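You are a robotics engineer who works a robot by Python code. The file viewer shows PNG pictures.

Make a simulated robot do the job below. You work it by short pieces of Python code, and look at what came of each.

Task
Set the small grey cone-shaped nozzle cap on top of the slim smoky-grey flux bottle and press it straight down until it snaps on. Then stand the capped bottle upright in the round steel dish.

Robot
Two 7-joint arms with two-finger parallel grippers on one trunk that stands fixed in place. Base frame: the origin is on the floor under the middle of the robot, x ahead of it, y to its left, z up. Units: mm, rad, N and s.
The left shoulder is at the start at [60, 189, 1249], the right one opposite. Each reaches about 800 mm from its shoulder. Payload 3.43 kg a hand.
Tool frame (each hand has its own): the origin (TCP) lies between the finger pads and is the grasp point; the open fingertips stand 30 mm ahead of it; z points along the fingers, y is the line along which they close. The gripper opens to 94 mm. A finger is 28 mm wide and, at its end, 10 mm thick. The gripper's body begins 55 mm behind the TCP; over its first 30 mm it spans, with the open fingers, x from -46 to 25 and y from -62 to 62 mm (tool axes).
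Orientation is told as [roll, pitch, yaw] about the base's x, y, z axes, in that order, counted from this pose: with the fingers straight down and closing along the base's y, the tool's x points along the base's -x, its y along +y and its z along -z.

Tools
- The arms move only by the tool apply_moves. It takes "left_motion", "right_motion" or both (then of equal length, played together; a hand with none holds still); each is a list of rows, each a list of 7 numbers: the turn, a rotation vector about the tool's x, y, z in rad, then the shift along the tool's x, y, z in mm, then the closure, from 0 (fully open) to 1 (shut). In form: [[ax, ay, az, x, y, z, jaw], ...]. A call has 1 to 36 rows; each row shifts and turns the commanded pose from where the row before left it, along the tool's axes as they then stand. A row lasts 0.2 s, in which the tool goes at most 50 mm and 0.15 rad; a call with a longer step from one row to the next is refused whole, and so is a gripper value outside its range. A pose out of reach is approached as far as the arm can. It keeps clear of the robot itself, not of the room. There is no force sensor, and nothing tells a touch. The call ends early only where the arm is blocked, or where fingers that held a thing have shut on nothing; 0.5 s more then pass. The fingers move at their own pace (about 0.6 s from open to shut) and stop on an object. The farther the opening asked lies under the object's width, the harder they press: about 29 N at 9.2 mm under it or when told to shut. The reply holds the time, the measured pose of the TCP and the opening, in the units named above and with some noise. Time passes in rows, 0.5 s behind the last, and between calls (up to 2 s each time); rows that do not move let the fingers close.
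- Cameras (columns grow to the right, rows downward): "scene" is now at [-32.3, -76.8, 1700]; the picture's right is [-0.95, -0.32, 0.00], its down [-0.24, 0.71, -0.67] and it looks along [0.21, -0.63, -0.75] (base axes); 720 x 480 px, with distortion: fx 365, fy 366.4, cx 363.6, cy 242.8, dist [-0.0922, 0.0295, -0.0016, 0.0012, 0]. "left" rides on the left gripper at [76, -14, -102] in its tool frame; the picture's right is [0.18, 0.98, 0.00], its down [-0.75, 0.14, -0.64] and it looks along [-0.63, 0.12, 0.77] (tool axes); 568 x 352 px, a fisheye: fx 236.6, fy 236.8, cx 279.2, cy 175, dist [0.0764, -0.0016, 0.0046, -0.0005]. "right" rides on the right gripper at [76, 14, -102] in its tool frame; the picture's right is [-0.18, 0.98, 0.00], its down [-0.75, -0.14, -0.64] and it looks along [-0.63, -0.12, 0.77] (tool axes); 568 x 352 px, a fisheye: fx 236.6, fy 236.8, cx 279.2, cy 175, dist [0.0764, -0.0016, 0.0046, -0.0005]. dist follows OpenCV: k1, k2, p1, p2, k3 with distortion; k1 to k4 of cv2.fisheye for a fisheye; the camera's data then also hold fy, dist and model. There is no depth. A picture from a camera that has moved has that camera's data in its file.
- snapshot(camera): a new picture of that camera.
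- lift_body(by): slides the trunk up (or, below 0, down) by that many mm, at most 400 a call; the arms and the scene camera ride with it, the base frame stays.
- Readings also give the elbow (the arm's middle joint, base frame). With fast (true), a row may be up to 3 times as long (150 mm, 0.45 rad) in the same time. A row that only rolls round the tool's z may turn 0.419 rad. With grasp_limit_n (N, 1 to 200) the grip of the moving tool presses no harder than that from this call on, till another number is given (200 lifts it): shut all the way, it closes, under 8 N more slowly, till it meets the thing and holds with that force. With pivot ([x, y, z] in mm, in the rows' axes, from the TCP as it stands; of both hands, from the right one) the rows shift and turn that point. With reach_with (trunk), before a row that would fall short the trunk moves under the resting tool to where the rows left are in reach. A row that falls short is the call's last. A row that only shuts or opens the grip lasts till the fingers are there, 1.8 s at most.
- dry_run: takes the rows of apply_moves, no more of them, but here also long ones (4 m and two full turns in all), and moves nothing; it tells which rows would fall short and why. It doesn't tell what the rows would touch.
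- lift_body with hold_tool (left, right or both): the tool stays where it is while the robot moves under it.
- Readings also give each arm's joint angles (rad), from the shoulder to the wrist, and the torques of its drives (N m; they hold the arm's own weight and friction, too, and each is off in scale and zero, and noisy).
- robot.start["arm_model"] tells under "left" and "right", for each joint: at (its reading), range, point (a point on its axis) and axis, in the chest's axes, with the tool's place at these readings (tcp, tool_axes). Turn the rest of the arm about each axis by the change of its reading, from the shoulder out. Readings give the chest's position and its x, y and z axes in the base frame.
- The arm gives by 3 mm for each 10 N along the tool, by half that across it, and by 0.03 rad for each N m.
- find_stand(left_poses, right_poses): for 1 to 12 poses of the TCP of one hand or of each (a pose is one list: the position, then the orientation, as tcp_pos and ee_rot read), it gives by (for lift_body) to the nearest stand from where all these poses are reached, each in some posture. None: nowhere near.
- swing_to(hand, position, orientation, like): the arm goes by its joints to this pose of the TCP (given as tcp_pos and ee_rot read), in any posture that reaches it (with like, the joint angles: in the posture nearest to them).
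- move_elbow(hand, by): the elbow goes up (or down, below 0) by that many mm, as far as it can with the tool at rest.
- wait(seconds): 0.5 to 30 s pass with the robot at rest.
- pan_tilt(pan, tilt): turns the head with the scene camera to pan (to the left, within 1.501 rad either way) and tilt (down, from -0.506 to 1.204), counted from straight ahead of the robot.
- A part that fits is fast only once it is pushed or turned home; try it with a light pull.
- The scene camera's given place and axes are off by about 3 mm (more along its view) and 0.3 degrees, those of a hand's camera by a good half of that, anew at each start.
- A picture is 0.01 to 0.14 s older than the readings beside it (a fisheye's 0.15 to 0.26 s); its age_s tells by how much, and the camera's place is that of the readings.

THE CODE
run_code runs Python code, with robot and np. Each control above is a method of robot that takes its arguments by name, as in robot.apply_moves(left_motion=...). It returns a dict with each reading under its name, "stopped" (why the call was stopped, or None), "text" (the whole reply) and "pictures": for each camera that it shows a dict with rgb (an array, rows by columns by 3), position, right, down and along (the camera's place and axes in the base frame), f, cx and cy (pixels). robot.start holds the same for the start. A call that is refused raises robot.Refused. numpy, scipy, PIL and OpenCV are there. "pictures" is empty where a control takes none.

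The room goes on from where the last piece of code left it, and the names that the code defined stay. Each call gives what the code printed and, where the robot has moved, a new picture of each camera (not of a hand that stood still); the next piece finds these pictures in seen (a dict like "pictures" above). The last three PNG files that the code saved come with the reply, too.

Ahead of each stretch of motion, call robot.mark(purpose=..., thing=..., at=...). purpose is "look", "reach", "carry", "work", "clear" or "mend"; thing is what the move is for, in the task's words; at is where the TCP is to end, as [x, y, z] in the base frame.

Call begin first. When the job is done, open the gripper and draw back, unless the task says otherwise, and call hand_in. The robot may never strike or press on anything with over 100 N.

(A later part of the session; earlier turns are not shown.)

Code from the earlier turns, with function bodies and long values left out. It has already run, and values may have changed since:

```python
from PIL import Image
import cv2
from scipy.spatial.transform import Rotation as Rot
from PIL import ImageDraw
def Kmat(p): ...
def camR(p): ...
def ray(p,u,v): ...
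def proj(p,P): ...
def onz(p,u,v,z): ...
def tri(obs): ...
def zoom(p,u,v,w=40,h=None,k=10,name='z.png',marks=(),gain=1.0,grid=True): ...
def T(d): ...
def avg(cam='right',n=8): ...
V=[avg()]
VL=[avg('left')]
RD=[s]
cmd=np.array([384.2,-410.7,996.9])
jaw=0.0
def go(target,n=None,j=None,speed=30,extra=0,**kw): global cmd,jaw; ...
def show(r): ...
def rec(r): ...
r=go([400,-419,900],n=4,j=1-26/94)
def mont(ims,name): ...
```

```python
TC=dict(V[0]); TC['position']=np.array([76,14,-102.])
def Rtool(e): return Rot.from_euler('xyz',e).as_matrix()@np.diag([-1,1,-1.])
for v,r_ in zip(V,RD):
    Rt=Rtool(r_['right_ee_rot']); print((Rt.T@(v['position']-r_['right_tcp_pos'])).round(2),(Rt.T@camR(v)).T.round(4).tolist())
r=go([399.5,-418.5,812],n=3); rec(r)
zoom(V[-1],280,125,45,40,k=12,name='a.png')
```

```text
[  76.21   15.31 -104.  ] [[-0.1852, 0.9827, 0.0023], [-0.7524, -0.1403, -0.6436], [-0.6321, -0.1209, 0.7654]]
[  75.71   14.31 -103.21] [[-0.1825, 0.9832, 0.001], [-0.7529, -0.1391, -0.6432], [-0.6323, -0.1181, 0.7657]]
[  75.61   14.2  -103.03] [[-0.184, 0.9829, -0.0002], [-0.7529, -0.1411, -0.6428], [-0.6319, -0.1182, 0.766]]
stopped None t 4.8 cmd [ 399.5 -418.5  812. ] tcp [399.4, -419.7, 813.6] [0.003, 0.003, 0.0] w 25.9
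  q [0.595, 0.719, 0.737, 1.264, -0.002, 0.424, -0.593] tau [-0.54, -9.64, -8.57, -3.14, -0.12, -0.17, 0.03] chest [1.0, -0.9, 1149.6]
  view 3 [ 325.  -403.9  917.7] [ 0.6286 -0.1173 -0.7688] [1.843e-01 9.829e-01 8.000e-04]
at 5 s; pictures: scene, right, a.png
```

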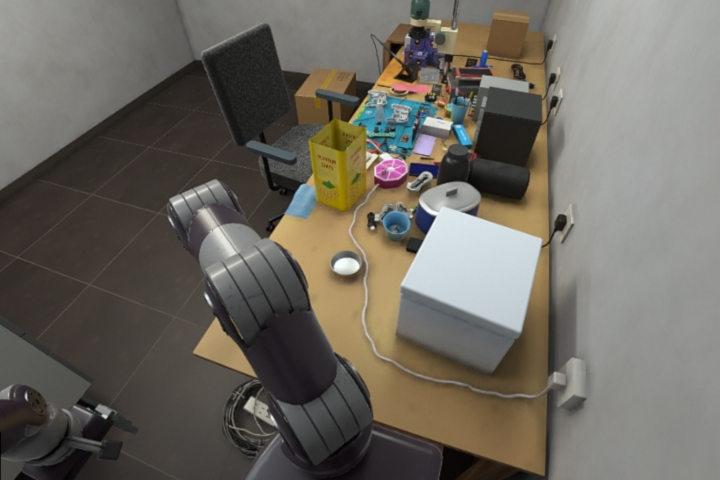

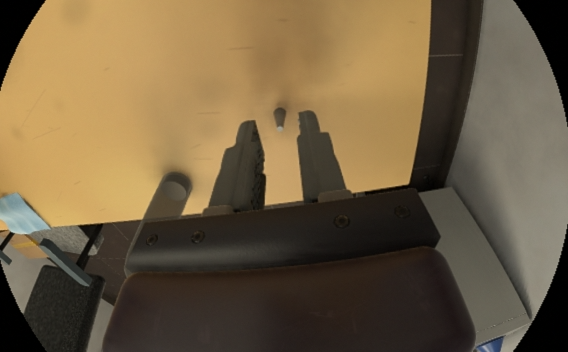

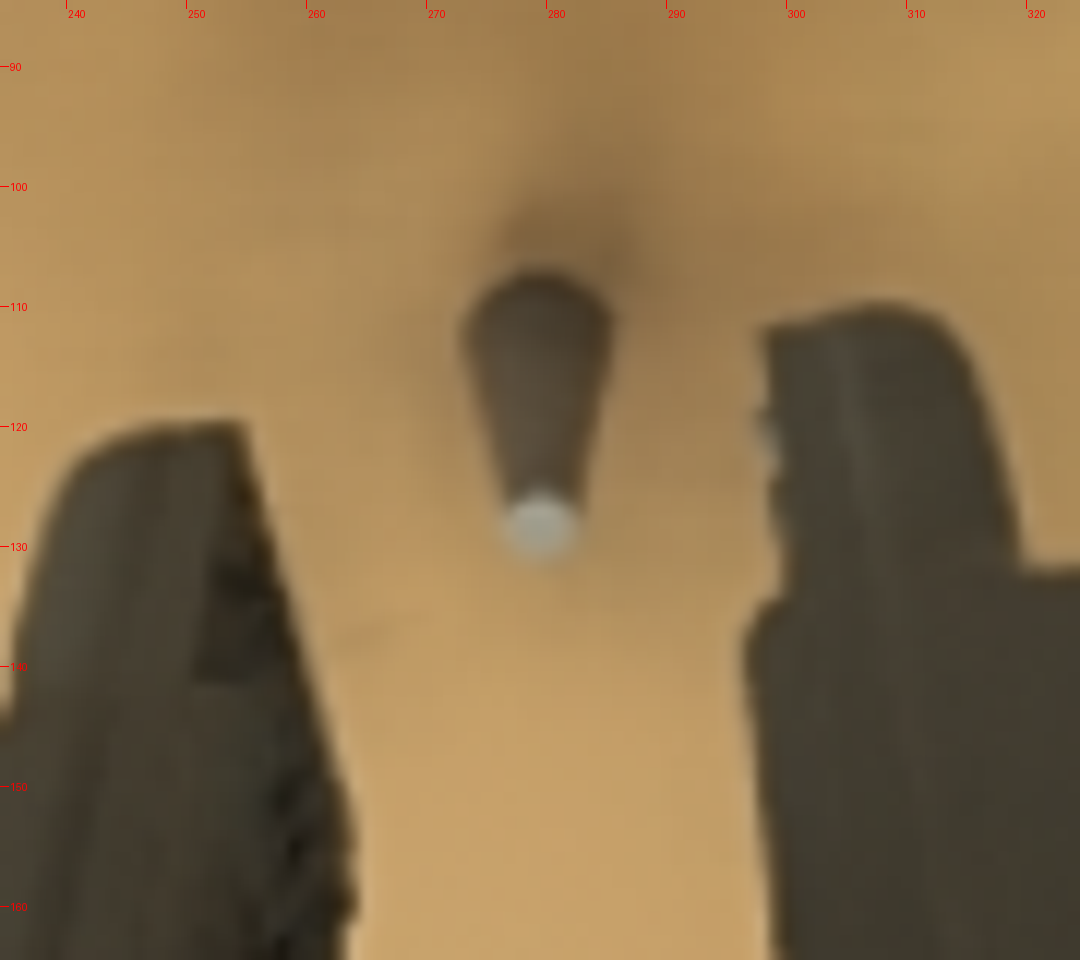

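```python
ct=[(V[0],275.5,58.6),(V[1],274.6,74.3),(V[2],279.7,84.9),(V[3],279.5,128.3)]
cb=[(V[0],275.7,55.3),(V[1],275.1,69.4),(V[2],279.7,77.3),(V[3],279.3,112.3)]
print('tip',tri(ct),tri(ct+[(VL[0],68.1,35.1),(VL[1],24.9,50.3)]))
print('base',tri(cb),tri(cb+[(VL[0],77,32.3),(VL[1],37.1,45.6)]))
from scipy.ndimage import map_coordinates, gaussian_filter
def ortho(p,z,x0,x1,y0,y1,res=0.5):
    xs=np.arange(x0,x1,res);ys=np.arange(y0,y1,res);X,Y=np.meshgrid(xs,ys,indexing='ij')
    uv=proj(p,np.stack([X.ravel(),Y.ravel(),np.full(X.size,z)],1))
    return np.stack([map_coordinates(p['rgb'][...,c].astype(float),[uv[:,1],uv[:,0]],order=3).reshape(X.shape) for c in range(3)],-1)
def hp(o):
    g=o.mean(-1); return Image.fromarray(np.clip(128+12*(gaussian_filter(g,1)-gaussian_filter(g,12)),0,255).astype(np.uint8)).convert('RGB')
mont([hp(ortho(V[i],748,270,520,-640,-290)) for i in (0,1)],'a.png')
mont([hp(ortho(V[i],748,270,520,-640,-290)) for i in (2,3)],'b.png')
TC=dict(V[0]); TC.update(position=np.array([76,14,-102.]),right=np.array([-0.184,0.9829,0]),down=np.array([-0.7529,-0.1411,-0.6428]),along=np.array([-0.6319,-0.1182,0.766]))
mont([zoom(V[0],205,150,25,35,k=12,name=None,gain=2),zoom(V[0],362,125,25,35,k=12,name=None,gain=2)],'c.png')
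```

```text
tip (array([ 396.04220005, -417.92427968,  784.07353358]), [0.95, 0.7, 0.35, 0.99]) (array([ 400.6546632 , -418.66533742,  771.75401075]), [1.77, 1.81, 0.77, 2.06, 1.6, 0.86])
base (array([ 394.89038757, -417.60384621,  762.46249876]), [0.89, 0.44, 0.27, 0.78]) (array([ 400.21076998, -418.508397  ,  746.74498622]), [2.09, 1.69, 0.81, 1.84, 1.73, 1.0])
at 5 s; pictures: a.png, b.png, c.png
```

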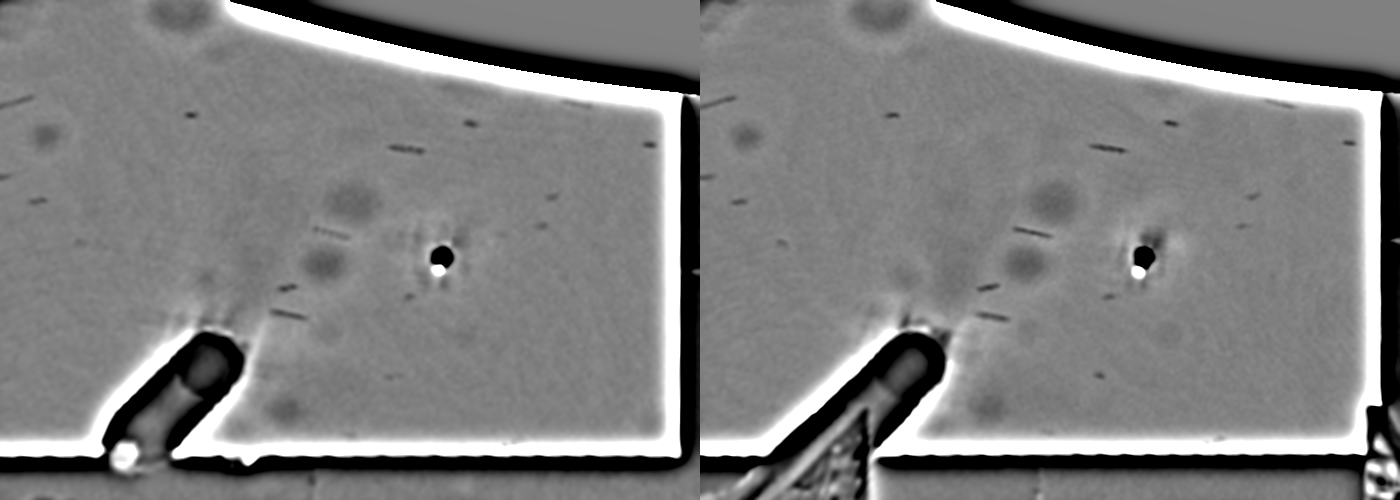

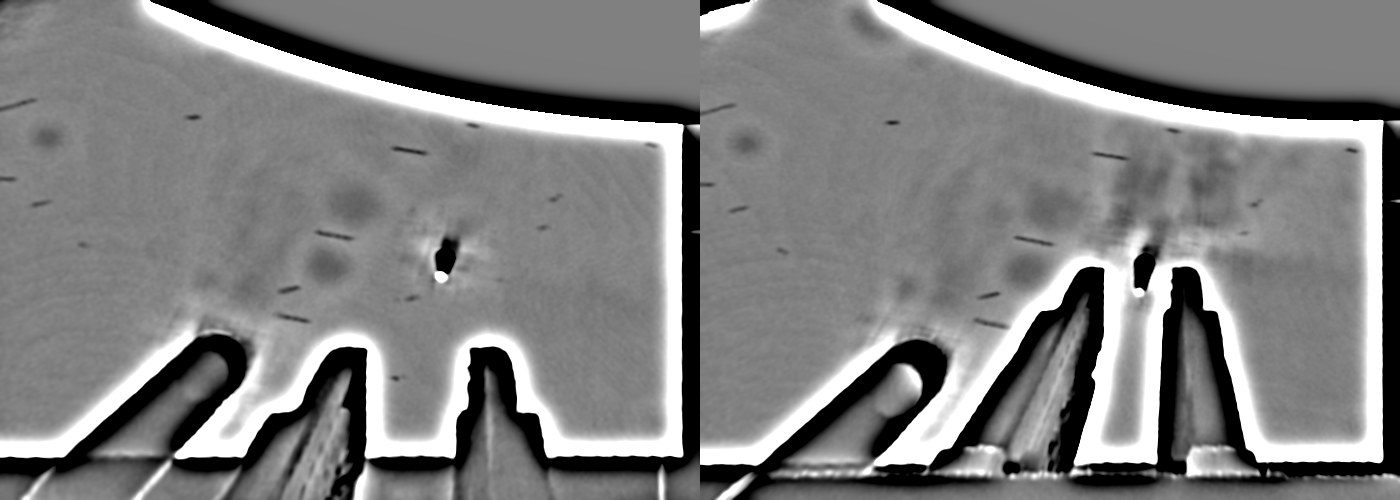

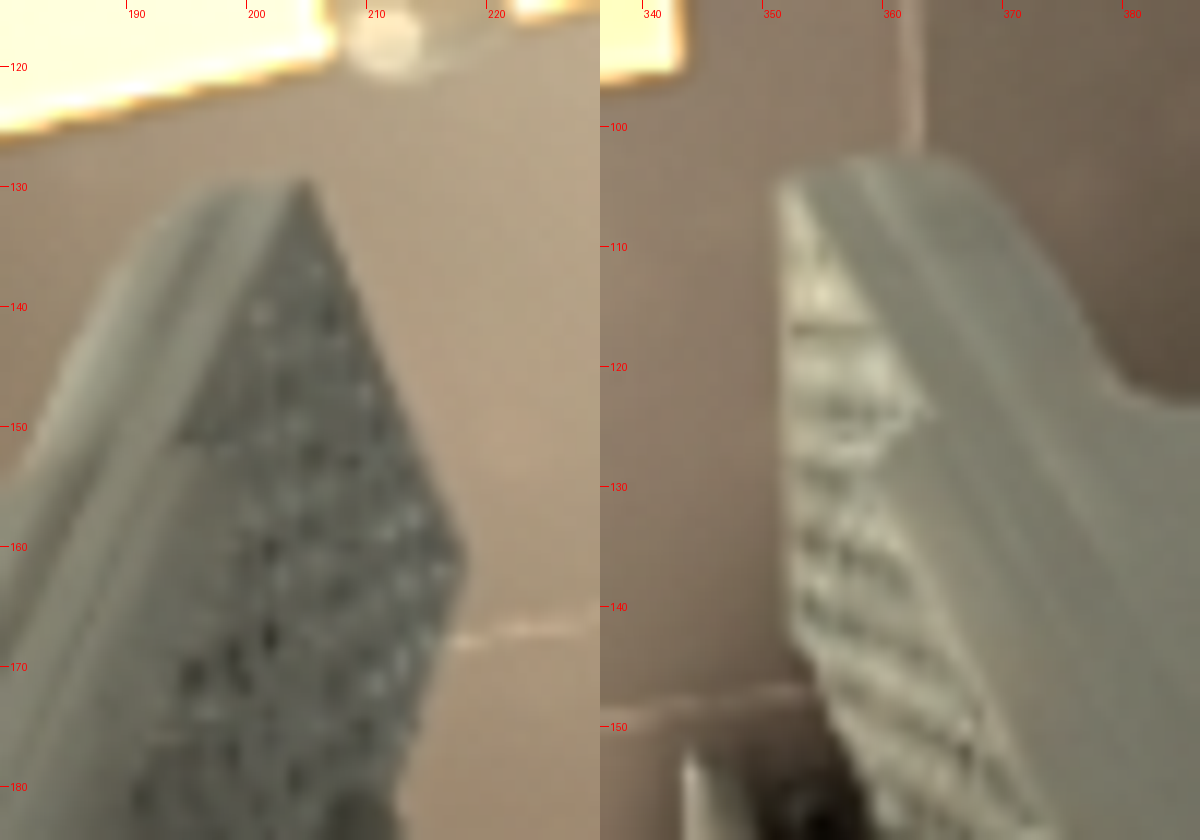

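```python
from scipy.optimize import least_squares
feat_px=[(192,115),(471,123),(408,148),(649,143),(552,197),(542,226),(332,232),(288,288),(292,317),(409,297),(399,376),(82,243),(39,201),(47,136),(15,103),(3,178),(579,104),(354,202),(325,265)]
F0=np.array([[270+v*.5,-640+u*.5] for u,v in feat_px])
def patch(p,c,z=748,h=14,res=0.5):
    o=ortho(p,z,c[0]-h,c[0]+h+.01,c[1]-h,c[1]+h+.01,res); g=np.log(o.mean(-1).clip(1)); return g,o
def match(pref,p,c,z=748,h=11,sr=6):
    uv=proj(p,[[c[0]+a,c[1]+b,z] for a in(-7,9) for b in(-h,h)])
    if uv.min()<1 or uv[:,0].max()>566 or uv[:,1].max()>350: return None
    g0,_=patch(pref,c,z,h+8); g1,o1=patch(p,c,z,h+sr+8)
    f=lambda g:(gaussian_filter(g,1.5)-gaussian_filter(g,7))[16:-16,16:-16].astype(np.float32)
    t=f(g0)[8:-8]; s_=f(g1)[8:-8]
    m=cv2.matchTemplate(s_,t,cv2.TM_CCOEFF_NORMED); i,j=np.unravel_index(m.argmax(),m.shape)
    if m.max()<0.8 or i in(0,m.shape[0]-1) or j in (0,m.shape[1]-1): return None
    gx=(m[i+1,j]-m[i-1,j])/2;gy=(m[i,j+1]-m[i,j-1])/2
    H=np.array([[m[i+1,j]-2*m[i,j]+m[i-1,j],(m[i+1,j+1]-m[i+1,j-1]-m[i-1,j+1]+m[i-1,j-1])/4],[0,m[i,j+1]-2*m[i,j]+m[i,j-1]]]);H[1,0]=H[0,1]
    d=-np.linalg.solve(H,[gx,gy]); sh=(np.array([i,j])+d)*.5-sr
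    return proj(p,[c[0]+sh[0],c[1]+sh[1],z])[0],sh,m.max()
OBS=[]  # (view, name, u, v, sigma)
for k,c in enumerate(F0):
    line=[]
    for i in range(4):
        m=match(V[1],V[i],c)
        if m is not None: OBS.append((i,'f%d'%k,m[0][0],m[0][1],0.15 if k<17 else .4)); line.append((i,m[1].round(2).tolist(),round(float(m[2]),2)))
    print(k,c,line)
Image.fromarray(np.hstack([np.array(hp(ortho(V[i],748,200,520,-900,-560))) for i in (1,2)])).save('a.png')
mont([zoom(V[0],343,95,12,12,k=16,name=None),zoom(V[1],357,115,12,12,k=16,name=None),zoom(V[2],384,138,12,12,k=16,name=None)],'b.png')
```

```text
0 [ 327.5 -544. ] [(0, [0.0, -0.64], 0.94), (1, [0.0, 0.0], 1.0), (2, [1.06, 0.58], 0.95), (3, [3.69, 0.08], 0.94)]
1 [ 331.5 -404.5] [(0, [0.14, -0.15], 0.94), (1, [-0.0, -0.0], 1.0)]
2 [ 344. -436.] [(0, [0.4, -0.73], 0.96), (1, [-0.0, -0.0], 1.0), (2, [1.08, 0.23], 0.97), (3, [3.68, 0.18], 0.92)]
3 [ 341.5 -315.5] [(0, [0.92, 0.2], 1.0), (1, [0.0, 0.06], 1.0), (3, [4.43, 1.89], 0.97)]
4 [ 368.5 -364. ] [(0, [0.24, -0.55], 0.89), (1, [-0.0, -0.0], 1.0), (2, [0.97, 0.77], 0.9), (3, [3.71, 0.97], 0.82)]
5 [ 383. -369.] [(0, [-0.08, -0.12], 0.81), (1, [0.0, -0.0], 1.0), (2, [0.72, 0.45], 0.83)]
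6 [ 386. -474.] [(0, [0.3, -0.41], 0.88), (1, [-0.0, 0.0], 1.0), (2, [1.48, 1.29], 0.96), (3, [4.12, 0.76], 0.96)]
7 [ 414. -496.] [(0, [0.27, -0.57], 0.93), (1, [0.0, -0.0], 1.0), (2, [1.05, 0.56], 0.97), (3, [3.96, 0.71], 0.96)]
8 [ 428.5 -494. ] [(0, [-0.9, -2.17], 0.94), (1, [0.0, 0.0], 1.0), (2, [0.83, 0.5], 0.96), (3, [3.18, -2.42], 0.82)]
9 [ 418.5 -435.5] [(1, [-0.01, 0.01], 1.0), (2, [0.66, 1.42], 0.9)]
10 [ 458.  -440.5] [(1, [0.0, 0.0], 1.0)]
11 [ 391.5 -599. ] [(1, [-0.0, 0.0], 1.0), (2, [0.98, 0.99], 0.81), (3, [4.0, 0.1], 0.87)]
12 [ 370.5 -620.5] [(0, [-0.37, -0.58], 0.91), (1, [0.0, -0.0], 1.0), (2, [1.01, -0.02], 0.9), (3, [3.68, -0.3], 0.87)]
13 [ 338.  -616.5] [(0, [-0.5, -0.28], 0.91), (1, [0.0, 0.0], 1.0), (2, [0.31, 0.34], 0.91), (3, [3.46, -0.3], 0.92)]
14 [ 321.5 -632.5] [(0, [-0.08, -1.29], 0.95), (1, [0.0, -0.01], 1.0), (2, [1.46, -1.33], 0.96), (3, [3.57, -0.85], 0.96)]
15 [ 359.  -638.5] [(0, [-0.25, -0.92], 0.85), (1, [0.0, 0.0], 1.0), (2, [0.81, 1.24], 0.91), (3, [3.62, -0.06], 0.92)]
16 [ 322.  -350.5] [(1, [-0.04, -0.13], 1.0)]
17 [ 371. -463.] [(1, [0.0, 0.01], 1.0)]
18 [ 402.5 -477.5] [(0, [0.41, -0.24], 0.87), (1, [0.01, -0.0], 1.0), (2, [1.42, 1.08], 0.88), (3, [3.22, -0.24], 0.86)]
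at 5 s; pictures: a.png, b.png
```

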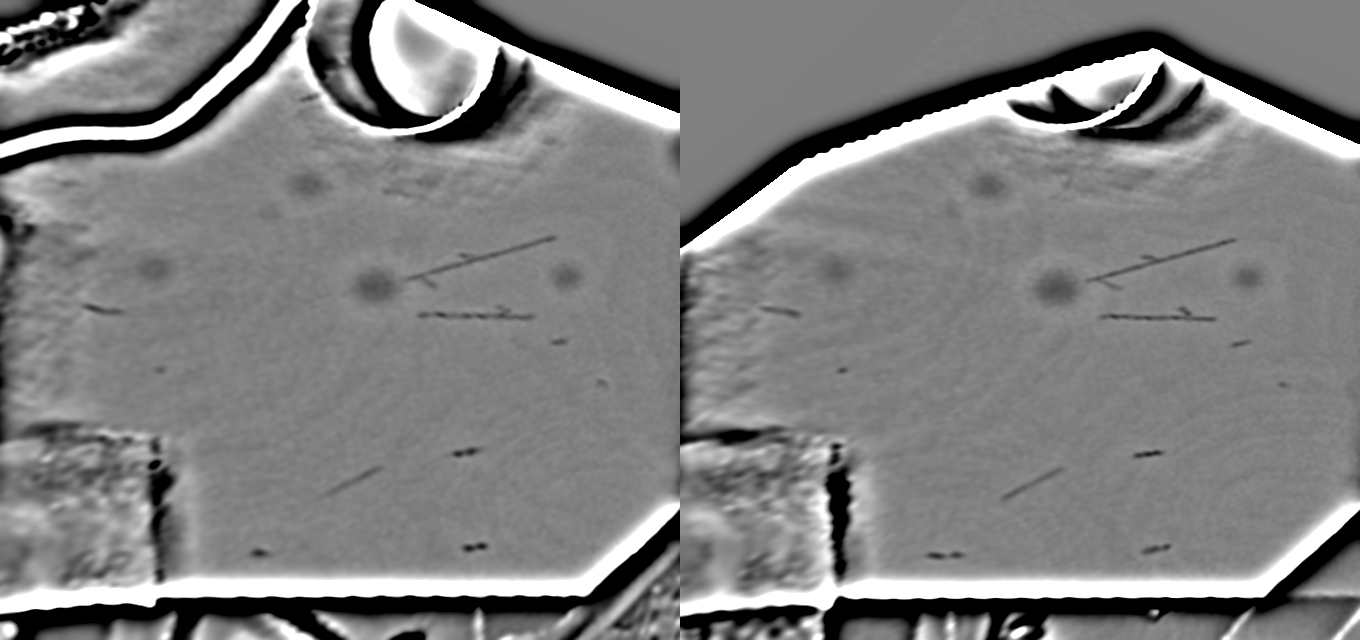

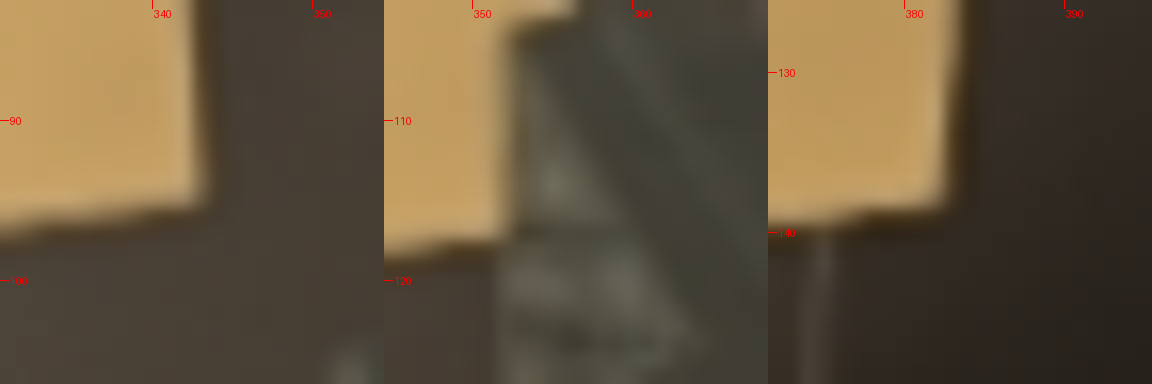

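```python
F1=np.array([[200+v*.5,-900+u*.5] for u,v in [(467,452),(475,547),(260,553),(102,309),(308,185),(375,286),(160,370),(354,481)]])
FE=np.vstack([F0,F1])
OBS=[]
for k,c in enumerate(FE):
    if k in (3,8,16,17): continue
    tmp=[]
    for i in range(4):
        m=match(V[2],V[i],c+[1,.5])
        if m is not None: tmp.append((i,'f%d'%k,m[0][0],m[0][1],0.25 if k not in(18,23,24) else .4))
    if len(tmp)>1: OBS+=tmp
print(len(OBS))
def edgepts(p,axis,vals,c0,z=748):
    out=[]
    for t in vals:
        s_=np.arange(-9,9.01,.25)
        P=np.array([[c0+a,t,z] if axis==0 else [t,c0+a,z] for a in s_]); uv=proj(p,P)
        if uv.min()<2 or uv[:,0].max()>565: continue
        col=np.stack([map_coordinates(p['rgb'][...,c],[uv[:,1],uv[:,0]],order=1) for c in range(3)],1)
        a=col[:8].mean(0);b=col[-8:].mean(0)
        if not(a[0]>140 and a[0]-a[2]>60 and b[0]<110 and b[0]-b[1]>3): continue
        g=(col[:,1]/255)**2.2; lo=g[-8:].mean();hi=g[:8].mean()
        e=s_[0]+np.clip((g-lo)/(hi-lo),-.2,1.2).sum()*.25-.125
        out.append((t,e,proj(p,[c0+e,t,z] if axis==0 else [t,c0+e,z])[0]))
    return out
EOBS=[]
def addedges(i,verbose=True):
    for ax,vals,c0 in((0,np.arange(-790,-305,15),498),(1,np.arange(325,490,12),-299)):
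        e=edgepts(V[i],ax,vals,c0)
        if len(e)<4: continue
        t=np.array([a[0] for a in e]);d=np.array([a[1] for a in e]); ok=abs(d-np.median(d))<1.5
        if ok.sum()<3: continue
        pf=np.polyfit(t[ok],d[ok],1); ok=abs(d-np.polyval(pf,t))<.5
        print(i,ax,len(e),ok.sum(),round(pf[0],4),round(float(np.median(d)),2),np.std((d-np.polyval(pf,t))[ok]).round(2))
        for a,o in zip(e,ok):
            if o: EOBS.append((i,ax,a[2][0],a[2][1]))
for i in range(4): addedges(i)
POBS=[(0,'ct',275.5,58.6,.3),(1,'ct',274.6,74.3,.25),(2,'ct',279.7,84.9,.25),(3,'ct',279.5,128.3,.2),
      (0,'cb',275.7,55.3,.4),(1,'cb',275.1,69.4,.4),(2,'cb',279.7,77.3,.4),(3,'cb',279.3,112.5,.4),
      (0,'bt',211.5,117.8,.25),(2,'bt',170.2,196.5,.2),(0,'bb',224.5,94,.5),(1,'bb',212.9,115.6,.5),(2,'bb',198.5,137,.5)]
def BA(verbose=True):
    n=len(V); names=sorted({o[1] for o in OBS}); 
    f0=np.array([FE[int(a[1:])] for a in names])
    camray={}
    def cr(u,v):
        if (u,v) not in camray: camray[(u,v)]=camR(TC).T@ray(TC,u,v)[1]
        return camray[(u,v)]
    R0=[camR(v) for v in V]
    def unpack(x):
        m=x[:3]; ps=[]
        for i in range(n):
            d=x[3+6*i:9+6*i]; R=Rot.from_rotvec(d[3:]).as_matrix()@R0[i]@Rot.from_rotvec(m).as_matrix()
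            p=dict(V[i]); p.update(position=V[i]['position']+d[:3],right=R[:,0],down=R[:,1],along=R[:,2],R=R); ps.append(p)
        g=x[3+6*n:3+6*n+14]; return m,ps,g,x[17+6*n:].reshape(-1,2)
    def res(x):
        m,ps,g,f=unpack(x); zt=g[0]; out=list(m/0.003)+list((g[11:14]-[76,14,-102])/2)
        for i in range(n):
            d=x[3+6*i:9+6*i]; out+=list(d[:3]/0.6)+list(d[3:]/0.0012)
            out+=list((ps[i]['position']-np.array(RD[i]['right_tcp_pos'])-Rtool(RD[i]['right_ee_rot'])@g[11:14])/0.55)
        pt={'ct':[g[1],g[2],g[3]],'cb':[g[1],g[2],zt],'bt':[g[4],g[5],g[6]],'bb':[g[4],g[5],zt]}
        for k,a in enumerate(names): pt[a]=[f[k,0],f[k,1],zt]
        for i,a,u,v,sg in OBS+POBS:
            c=ps[i]['R'].T@(np.array(pt[a])-ps[i]['position']); c/=np.linalg.norm(c)
            out+=list((c-cr(u,v))*245/sg)
        for i,ax,u,v in EOBS:
            d=ps[i]['R']@cr(u,v);o=ps[i]['position'];t=(zt-o[2])/d[2];P=o+t*d
            e=P[0]-g[7]-g[8]*(P[1]+500) if ax==0 else P[1]-g[9]-g[10]*(P[0]-420)
            out.append(e/t*245/0.35)
        return np.array(out)
    x0=np.concatenate([np.zeros(3+6*n),[748,400,-419,772,453,-534,854,498,0,-299,0,76,14,-102],f0.ravel()])
    sol=least_squares(res,x0,loss='soft_l1',f_scale=1.5,x_scale='jac')
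    m,ps,g,f=unpack(sol.x); C=np.linalg.inv(sol.jac.T@sol.jac); sd=np.sqrt(np.diag(C))
    if verbose:
        print('mount',m.round(4),sd[:3].round(4),'rms',np.sqrt(np.mean(sol.fun**2)).round(2))
        print('g',g.round(2).tolist()); print('sd',sd[3+6*n:17+6*n].round(2).tolist())
        for i in range(n): print(i,sol.x[3+6*i:6+6*i].round(2),sol.x[6+6*i:9+6*i].round(4),'cam',ps[i]['position'].round(2))
        zt=g[0];pt={'ct':[g[1],g[2],g[3]],'cb':[g[1],g[2],zt],'bt':[g[4],g[5],g[6]],'bb':[g[4],g[5],zt]}
        print([(i,a,(proj(ps[i],pt[a])[0]-[u,v]).round(2).tolist()) for i,a,u,v,_ in POBS])
    return ps,g,C
PS,G,C=BA()
# fingers in the camera's frame
def fres(x):
    o=[]
    for (u,v,y,k) in [(205,129.3,-47,0),(254.8,119.6,-12.95,0),(351.2,104.4,47,0),(297.8,111.7,12.95,0),(218.5,161,-47,1),(264.3,155.5,-12.95,1),(352.2,142.5,47,1)]:
        o+=list(proj(TC,[x[k],x[2]+y+np.sign(y)*x[4],x[3]])[0]-[u,v])
    return o
so=least_squares(fres,[14,-14,0,30,0]); print(so.x,so.fun.round(1))
```

```text
79
0 0 30 29 -0.0007 -0.24 0.14
0 1 14 14 -0.0005 -1.35 0.08
1 0 27 27 -0.0026 -0.79 0.17
1 1 13 13 0.0018 -1.16 0.05
2 0 20 19 -0.002 0.2 0.12
2 1 13 13 0.0005 -0.52 0.08
3 0 19 16 -0.0042 3.25 0.17
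3 1 13 13 0.0009 -0.26 0.09
mount [-0.005   0.0028  0.0016] [0.0019 0.0025 0.0028] rms 0.45
g [748.21, 401.05, -417.89, 773.84, 454.95, -533.93, 855.94, 500.57, -0.0, -298.87, 0.0, 75.71, 14.95, -103.46]
sd [0.78, 0.75, 0.6, 0.87, 0.93, 0.85, 0.73, 0.98, 0.0, 0.77, 0.0, 0.46, 0.47, 0.42]
0 [ 0.3  -0.06 -0.42] [0.0006 0.0002 0.0012] cam [ 309.1  -396.06 1200.08]
1 [0.36 0.42 0.34] [-0.0005 -0.0013 -0.0004] cam [ 308.46 -395.98 1101.24]
2 [ 0.1  -0.06  0.19] [-0.0007 -0.001  -0.0001] cam [ 324.2  -404.86 1004.69]
3 [-1.34 -0.37 -0.26] [ 0.0011  0.0015 -0.0004] cam [ 323.66 -404.27  917.44]
[(0, 'ct', [0.06, -0.11]), (1, 'ct', [0.16, -0.09]), (2, 'ct', [0.02, -0.05]), (3, 'ct', [-0.02, 0.04]), (0, 'cb', [-0.01, 0.19]), (1, 'cb', [-0.14, -0.01]), (2, 'cb', [-0.11, 0.06]), (3, 'cb', [-0.01, 0.02]), (0, 'bt', [0.04, 0.1]), (2, 'bt', [0.01, -0.01]), (0, 'bb', [-0.44, -0.02]), (1, 'bb', [-0.27, -0.08]), (2, 'bb', [0.23, -0.21])]
[ 12.2269552  -15.82343257  -0.06026388  33.53814853   0.83628025] [ 0.1 -0.1 -0.3 -0.2  0.3 -0.1 -0.2  0.4  0.3  1.3 -0.1 -0.6 -0.1 -0.6]
at 5 s; pictures: none, as the robot has not moved
```

```python
MNT=np.array([-0.005,0.0028,0.0016])
Rc=camR(TC)@Rot.from_rotvec(MNT).as_matrix()
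def toolview(p):
    q=dict(p); q.update(position=np.zeros(3),right=Rc[:,0],down=Rc[:,1],along=Rc[:,2]); return q
ims=[]
for i in (1,3):
    o=ortho(toolview(V[i]),135,-105,-50,-75,50,res=0.125)
    im=Image.fromarray(np.clip(o*1.6,0,255).astype(np.uint8)); d=ImageDraw.Draw(im)
    for y in range(-70,50,10): d.line([(y+75)*8,0,(y+75)*8,8],fill='red'); d.text(((y+75)*8+2,8),str(y),fill='red')
    for x in range(-100,-50,10): d.line([0,(x+105)*8,8,(x+105)*8],fill='red'); d.text((10,(x+105)*8-5),str(x),fill='red')
    ims.append(np.array(im))
Image.fromarray(np.vstack(ims)).save('a.png')
def fedge(p,x,y0):
    s_=np.arange(-2.5,2.51,.05); uv=proj(toolview(p),[[x,y0+a,135] for a in s_])
    g=(map_coordinates(p['rgb'][...,0],[uv[:,1],uv[:,0]],order=1)/255)**2.2
    a=g[:12].mean();b=g[-12:].mean(); return round(float(y0+s_[0]+((g-b)/(a-b)).sum()*.05-.025),2)
for nm,p,y0 in(('L94',V[0],-62),('R94',V[1],33.5),('R94',V[0],33.5),('L26',V[3],-28),('R26',V[3],0)):
    print(nm,[fedge(p,x,y0) for x in range(-66,-90,-3)])
```

```text
L94 [-59.56, -61.31, -61.23, -61.31, -61.39, -61.28, -61.29, -61.29]
R94 [34.24, 34.16, 34.08, 34.22, 33.17, 34.28, 33.87, 35.64]
R94 [23.51, 34.29, 34.36, 34.04, 33.53, 34.15, 33.81, 16.05]
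L26 [-27.3, -27.24, -27.28, -27.24, -27.24, -27.23, -27.23, -27.31]
R26 [0.03, -0.48, -0.11, -0.79, -0.58, -1.48, -0.56, -0.46]
at 5 s; pictures: a.png
```

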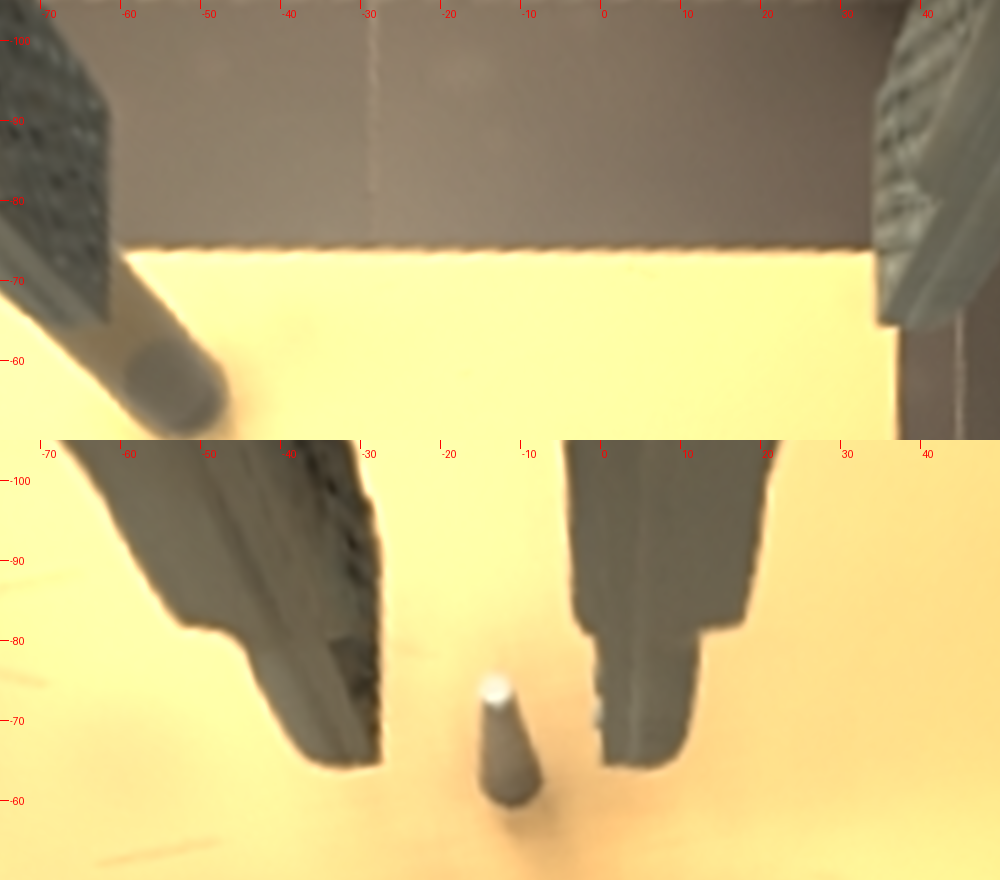

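```python
FT=Rc.T@np.array([-78.3,-13.5,134.6])   # fingertip centre in camera axes
def ftip(p): return p['position']+p['R']@FT
ft=ftip(PS[3]); print('fingertips',ft, 'tool axis',PS[3]['R']@Rc.T@[0,0,1])
d=np.array([G[1],G[2],G[0]+6])-ft; print(d)
r=go(cmd+d,n=3,j=1-18/94); rec(r)
zoom(V[-1],280,135,45,40,k=12,name='a.png',gain=1.3)
```

```text
fingertips [ 401.18633743 -417.48264757  782.36195126] tool axis [-0.00566007  0.00257557 -0.99998066]
[ -0.13849051  -0.40830269 -28.15311262]
stopped None t 5.7 cmd [ 399.4 -418.9  783.8] tcp [399.7, -419.9, 785.0] [0.003, 0.0, 0.0] w 17.9
  q [0.595, 0.806, 0.74, 1.21, 0.005, 0.384, -0.6] tau [-0.26, -10.2, -8.37, -2.92, -0.03, -0.2, -0.02] chest [1.0, -0.9, 1149.6]
  view 4 [ 323.8 -404.7  886.8] [ 0.6334 -0.1171 -0.765 ] [0.1841 0.9829 0.0019]
at 6 s; pictures: scene, right, a.png
```

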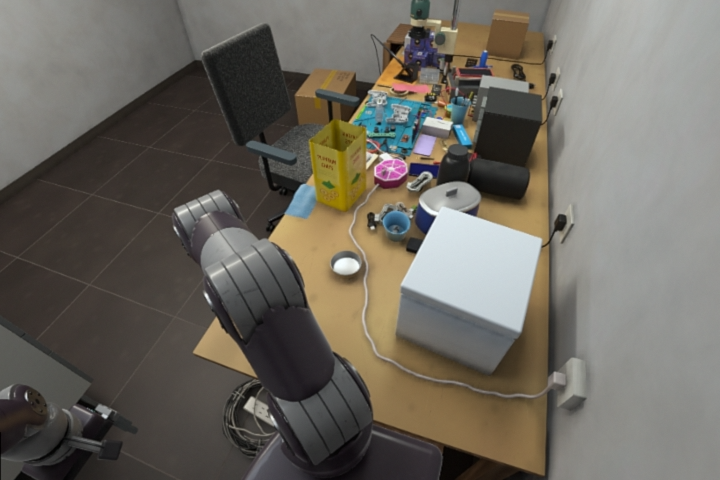

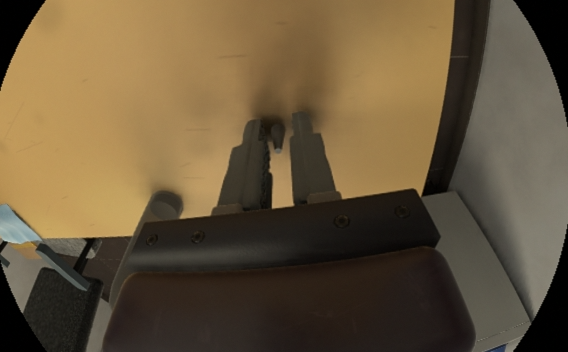

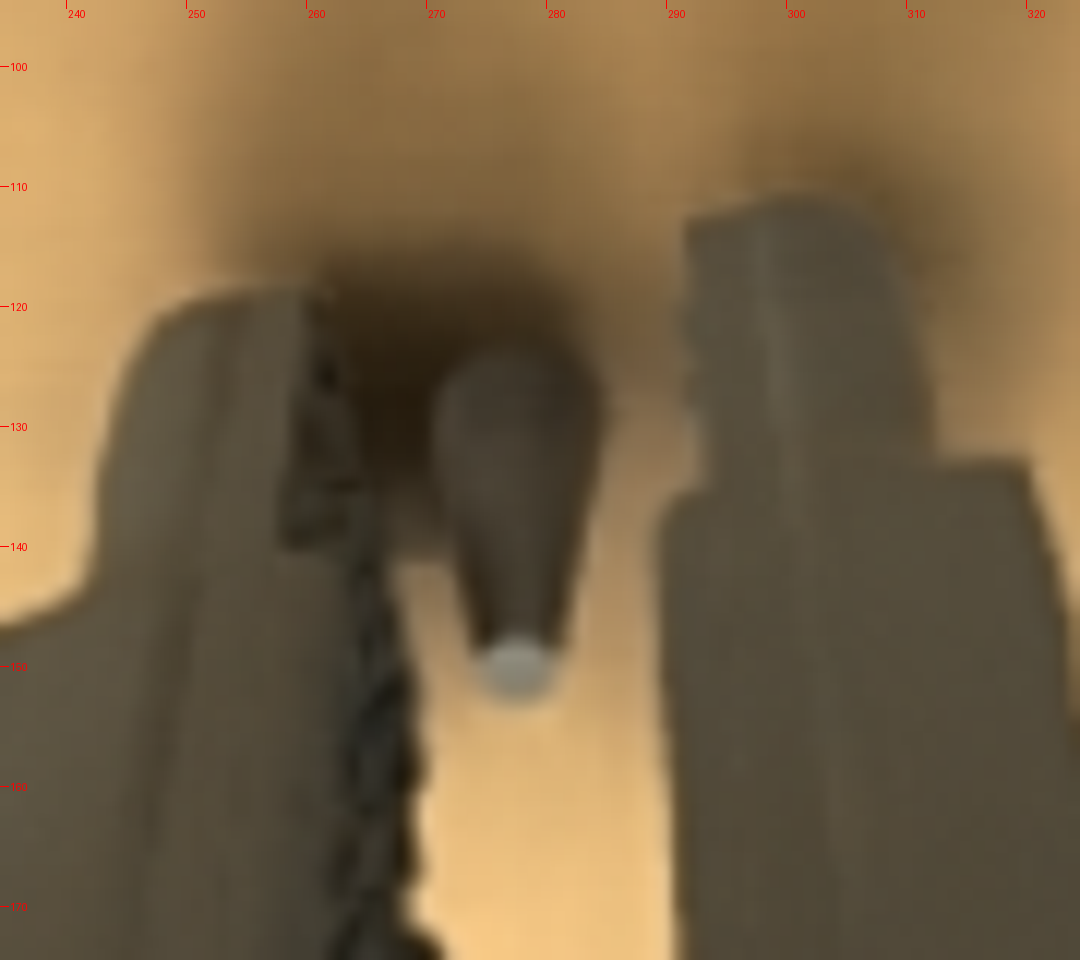

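```python
def addview(i,ref=2):
    got=[]
    for k,c in enumerate(FE):
        if 'f%d'%k not in {o[1] for o in OBS}: continue
        m=match(V[ref],V[i],c+[1,.5])
        if m is not None: got.append((k,m))
    med=np.median([m[1] for k,m in got],0)
    print([(k,m[1].round(1).tolist()) for k,m in got])
    for k,m in got:
        if np.linalg.norm(m[1]-med)<3: OBS.append((i,'f%d'%k,m[0][0],m[0][1],0.3 if k not in(18,23,24) else .5))
    addedges(i)
addview(4); POBS+=[(4,'ct',277.6,150.2,.2),(4,'cb',277.5,129.6,.6)]
PS,G,C=BA()
def intool(p,P): return Rc@p['R'].T@(np.array(P)-ftip(p))
print('ft',ftip(PS[4]),'cap base',intool(PS[4],[G[1],G[2],G[0]]),'tip',intool(PS[4],G[1:4]))
```

```text
[(0, [1.8, 1.9]), (1, [1.6, -2.2]), (2, [1.5, -1.1]), (6, [0.7, -0.7]), (7, [0.1, 0.4]), (11, [0.2, 3.4]), (12, [0.8, 4.1]), (13, [1.9, 4.5]), (14, [1.9, 5.2]), (15, [0.9, 4.8]), (18, [0.5, -0.9]), (19, [-0.7, 4.6]), (20, [-1.5, 3.7]), (26, [-0.6, 5.9])]
4 0 5 5 0.0118 -2.01 0.19
4 1 12 12 0.0016 -3.49 0.06
mount [-0.0053  0.0007 -0.0001] [0.0016 0.0022 0.0025] rms 0.55
g [747.01, 401.58, -419.09, 772.46, 455.76, -535.36, 855.1, 501.49, -0.0, -299.63, 0.0, 75.72, 14.98, -103.32]
sd [0.83, 0.59, 0.59, 0.86, 0.8, 0.82, 0.77, 0.8, 0.0, 0.74, 0.0, 0.41, 0.47, 0.45]
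0 [ 0.36  0.08 -0.25] [ 0.0007 -0.0003  0.0014] cam [ 309.16 -395.92 1200.25]
1 [0.43 0.36 0.19] [-0.0005 -0.0018 -0.0004] cam [ 308.53 -396.04 1101.09]
2 [ 0.24 -0.53 -0.23] [-0.0002 -0.0016 -0.0001] cam [ 324.34 -405.33 1004.27]
3 [-1.16 -1.18 -0.94] [ 0.0024  0.0011 -0.0004] cam [ 323.84 -405.08  916.76]
4 [-0.28  1.    2.09] [-0.0025  0.0017 -0.0002] cam [ 323.52 -403.7   888.89]
[(0, 'ct', [-0.01, -0.09]), (1, 'ct', [0.03, -0.07]), (2, 'ct', [-0.16, -0.04]), (3, 'ct', [-0.23, -0.03]), (0, 'cb', [-0.05, 0.23]), (1, 'cb', [-0.21, 0.04]), (2, 'cb', [-0.22, 0.13]), (3, 'cb', [-0.15, 0.12]), (0, 'bt', [-0.01, 0.13]), (2, 'bt', [0.01, -0.03]), (0, 'bb', [-0.36, -0.02]), (1, 'bb', [-0.17, -0.08]), (2, 'bb', [0.34, -0.21]), (4, 'ct', [0.37, 0.04]), (4, 'cb', [0.64, -0.39])]
ft [ 401.81650153 -417.72587132  754.34520659] cap base [ 0.2355351  -1.33505466  7.33891912] tip [  0.23455424  -1.42978402 -18.10646804]
at 6 s; pictures: none, as the robot has not moved
```

```python
def tv(p,z,name,x0=-100,x1=-50,y0=-45,y1=20,k=16,gain=1.6,circ=()):
    o=ortho(toolview(p),z,x0,x1,y0,y1,res=1/k)
    im=Image.fromarray(np.clip(o*gain,0,255).astype(np.uint8)); d=ImageDraw.Draw(im)
    for y in range(y0,y1,5): d.line([(y-y0)*k,0,(y-y0)*k,8],fill='red'); d.text(((y-y0)*k+2,8),str(y),fill='red')
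    for x in range(x0,x1,5): d.line([0,(x-x0)*k,8,(x-x0)*k],fill='red'); d.text((10,(x-x0)*k-5),str(x),fill='red')
    for (cx,cy,cz,rr,col) in circ:
        f=z/cz; X=(cy*f-y0)*k;Y=(cx*f-x0)*k; R=rr*f*k; d.ellipse([X-R,Y-R,X+R,Y+R],outline=col)
    if name: im.save(name)
    return im
tv(V[4],135,'a.png',circ=[(-78.1,-14.9,141.9,4.8,'cyan'),(-78.1,-14.9,116.5,2.1,'cyan')])
print(onz(toolview(V[4]),277.6,150.2,116.5),onz(toolview(V[3]),279.5,128.3,144.3))
```

```text
[-77.99868846 -15.13844258 116.5       ] [-78.83083784 -14.02330545 144.3       ]
at 6 s; pictures: a.png
```

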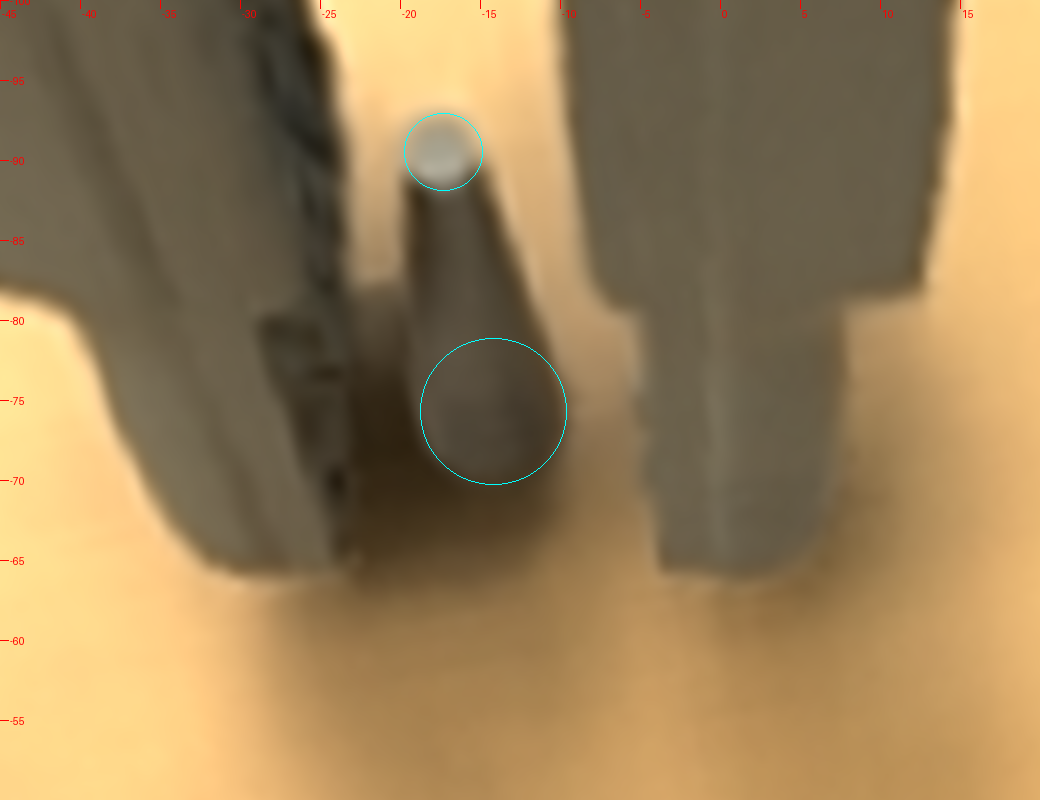

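```python
r=go(cmd+[0,-1.4,-1.0],n=1); rec(r)
tv(V[-1],135,'a.png',circ=[(-78.1,-13.55,140.9,5,'cyan'),(-78.1,-13.55,115.5,2.1,'cyan')])
```

```text
stopped None t 6.2 cmd [ 399.4 -420.3  782.8] tcp [399.2, -419.3, 784.0] [0.003, -0.001, -0.001] w 17.9
  q [0.599, 0.806, 0.74, 1.208, 0.005, 0.384, -0.604] tau [-0.15, -9.67, -8.7, -3.37, -0.06, -0.07, 0.01] chest [0.9, -0.8, 1149.5]
  view 5 [ 323.  -405.9  886.8] [ 0.6326 -0.1166 -0.7657] [0.1841 0.9829 0.0025]
at 6 s; pictures: scene, a.png
```

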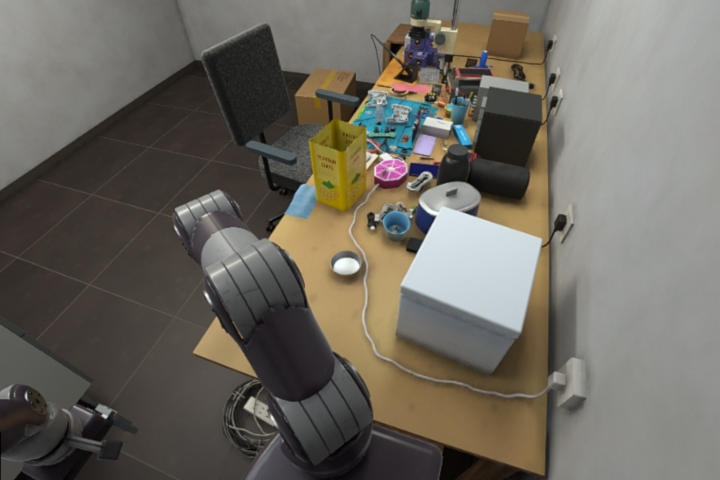

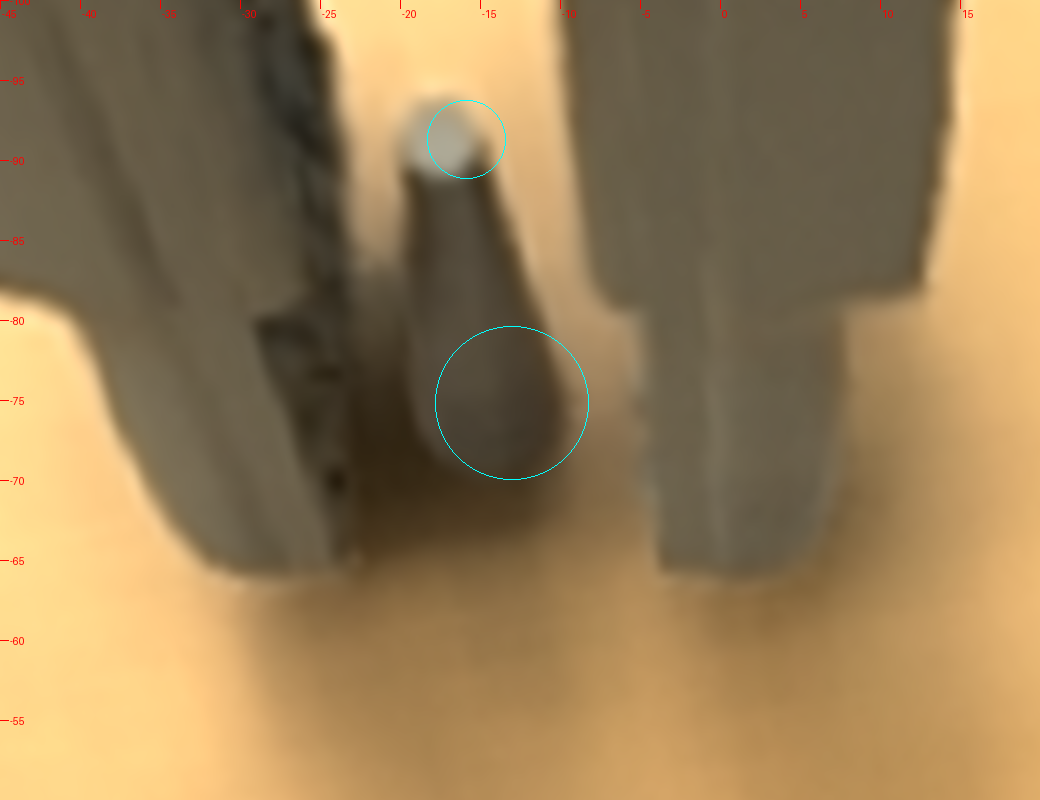

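```python
r=go(cmd+[0,-1.4,0],n=1); rec(r)
tv(V[-1],135,'a.png',circ=[(-78.1,-13.55,140.9,5,'cyan'),(-78.1,-13.55,115.5,2.1,'cyan')])
```

```text
stopped None t 6.6 cmd [ 399.4 -421.7  782.8] tcp [399.8, -421.2, 784.4] [0.003, -0.001, -0.001] w 17.9
  q [0.6, 0.81, 0.738, 1.206, 0.005, 0.386, -0.606] tau [-0.27, -9.65, -8.86, -3.49, -0.05, -0.06, -0.02] chest [0.9, -0.8, 1149.5]
  view 6 [ 323.3 -407.7  886.8] [ 0.6332 -0.1158 -0.7652] [0.1843 0.9829 0.0037]
at 7 s; pictures: scene, a.png
```

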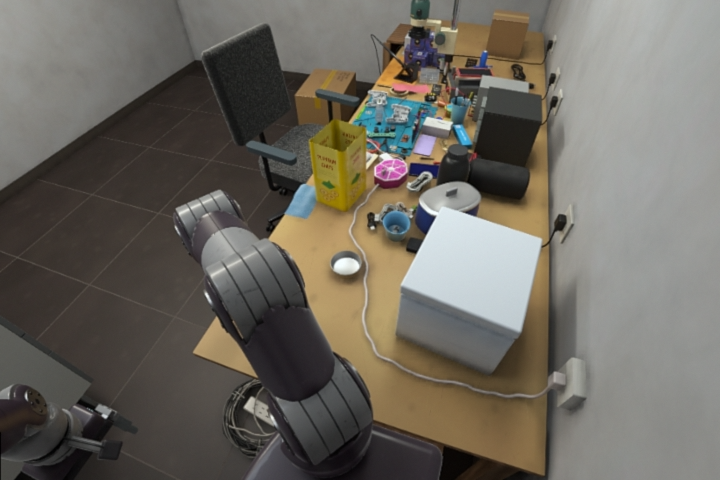

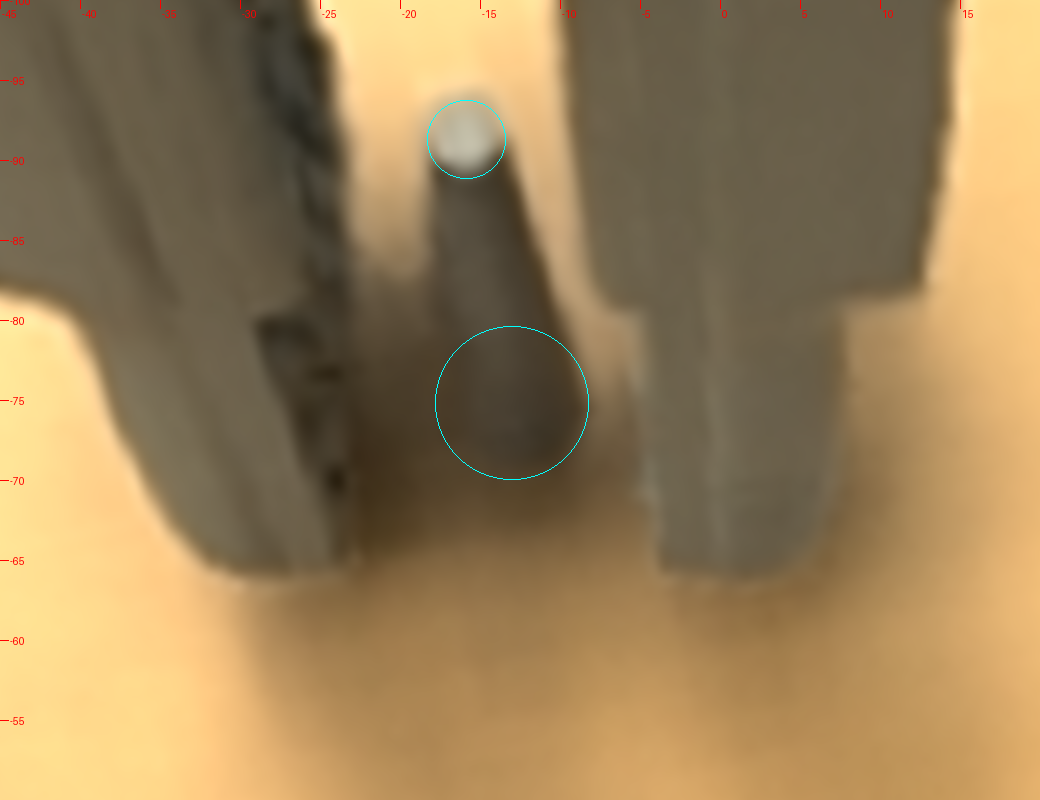

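```python
r=go(cmd,n=1,j=1.0,grasp_limit_n=28); rec(r); print(r['text'])
tv(V[-1],135,'a.png',gain=2.2,circ=[(-78.1,-13.55,140.9,5,'cyan'),(-78.1,-13.55,115.5,2.1,'cyan')])
```

```text
stopped None t 7.2 cmd [ 399.4 -421.7  782.8] tcp [399.9, -420.6, 783.7] [0.004, 0.001, -0.001] w 7.5
  q [0.6, 0.813, 0.737, 1.203, 0.007, 0.389, -0.606] tau [-0.42, -9.99, -8.52, -3.14, -0.08, -0.15, 0.03] chest [0.9, -0.8, 1149.5]
  view 7 [ 323.6 -408.6  886.3] [ 0.6309 -0.1166 -0.767 ] [0.1849 0.9828 0.0027]
clock: 7.2
left_tcp_pos: [412.0, -40.0, 949.8]
left_ee_rot: [0.001, 0.002, 0.0]
left_grip_width: 94.2
left_joint angles: [-0.574, 0.569, 0.326, 1.621, 0.0, 0.625, 0.576]
left_joint torques: [0.03, -10.6, -6.89, -2.8, -0.03, 0.04, 0.0]
left_elbow: [252.9, 64.0, 1358.2]
right_tcp_pos: [399.9, -420.6, 783.7]
right_ee_rot: [0.004, 0.001, -0.001]
right_grip_width: 7.5
right_joint angles: [0.6, 0.813, 0.737, 1.203, 0.007, 0.389, -0.606]
right_joint torques: [-0.42, -9.99, -8.52, -3.14, -0.08, -0.15, 0.03]
right_elbow: [285.0, -344.4, 1228.5]
right joints allow a turn about the tool's z of: [3.491, -2.269]
trunk travel left (down, up): [-721.0, 269.0]
chest position: [0.9, -0.8, 1149.5]
chest axes: [[1.0, 0.0, -0.0017], [0.0, 1.0, 0.0015], [0.0017, -0.0015, 1.0]]
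head pan, tilt: [-1.246, 0.84]
at 7 s; pictures: scene, right, a.png
```

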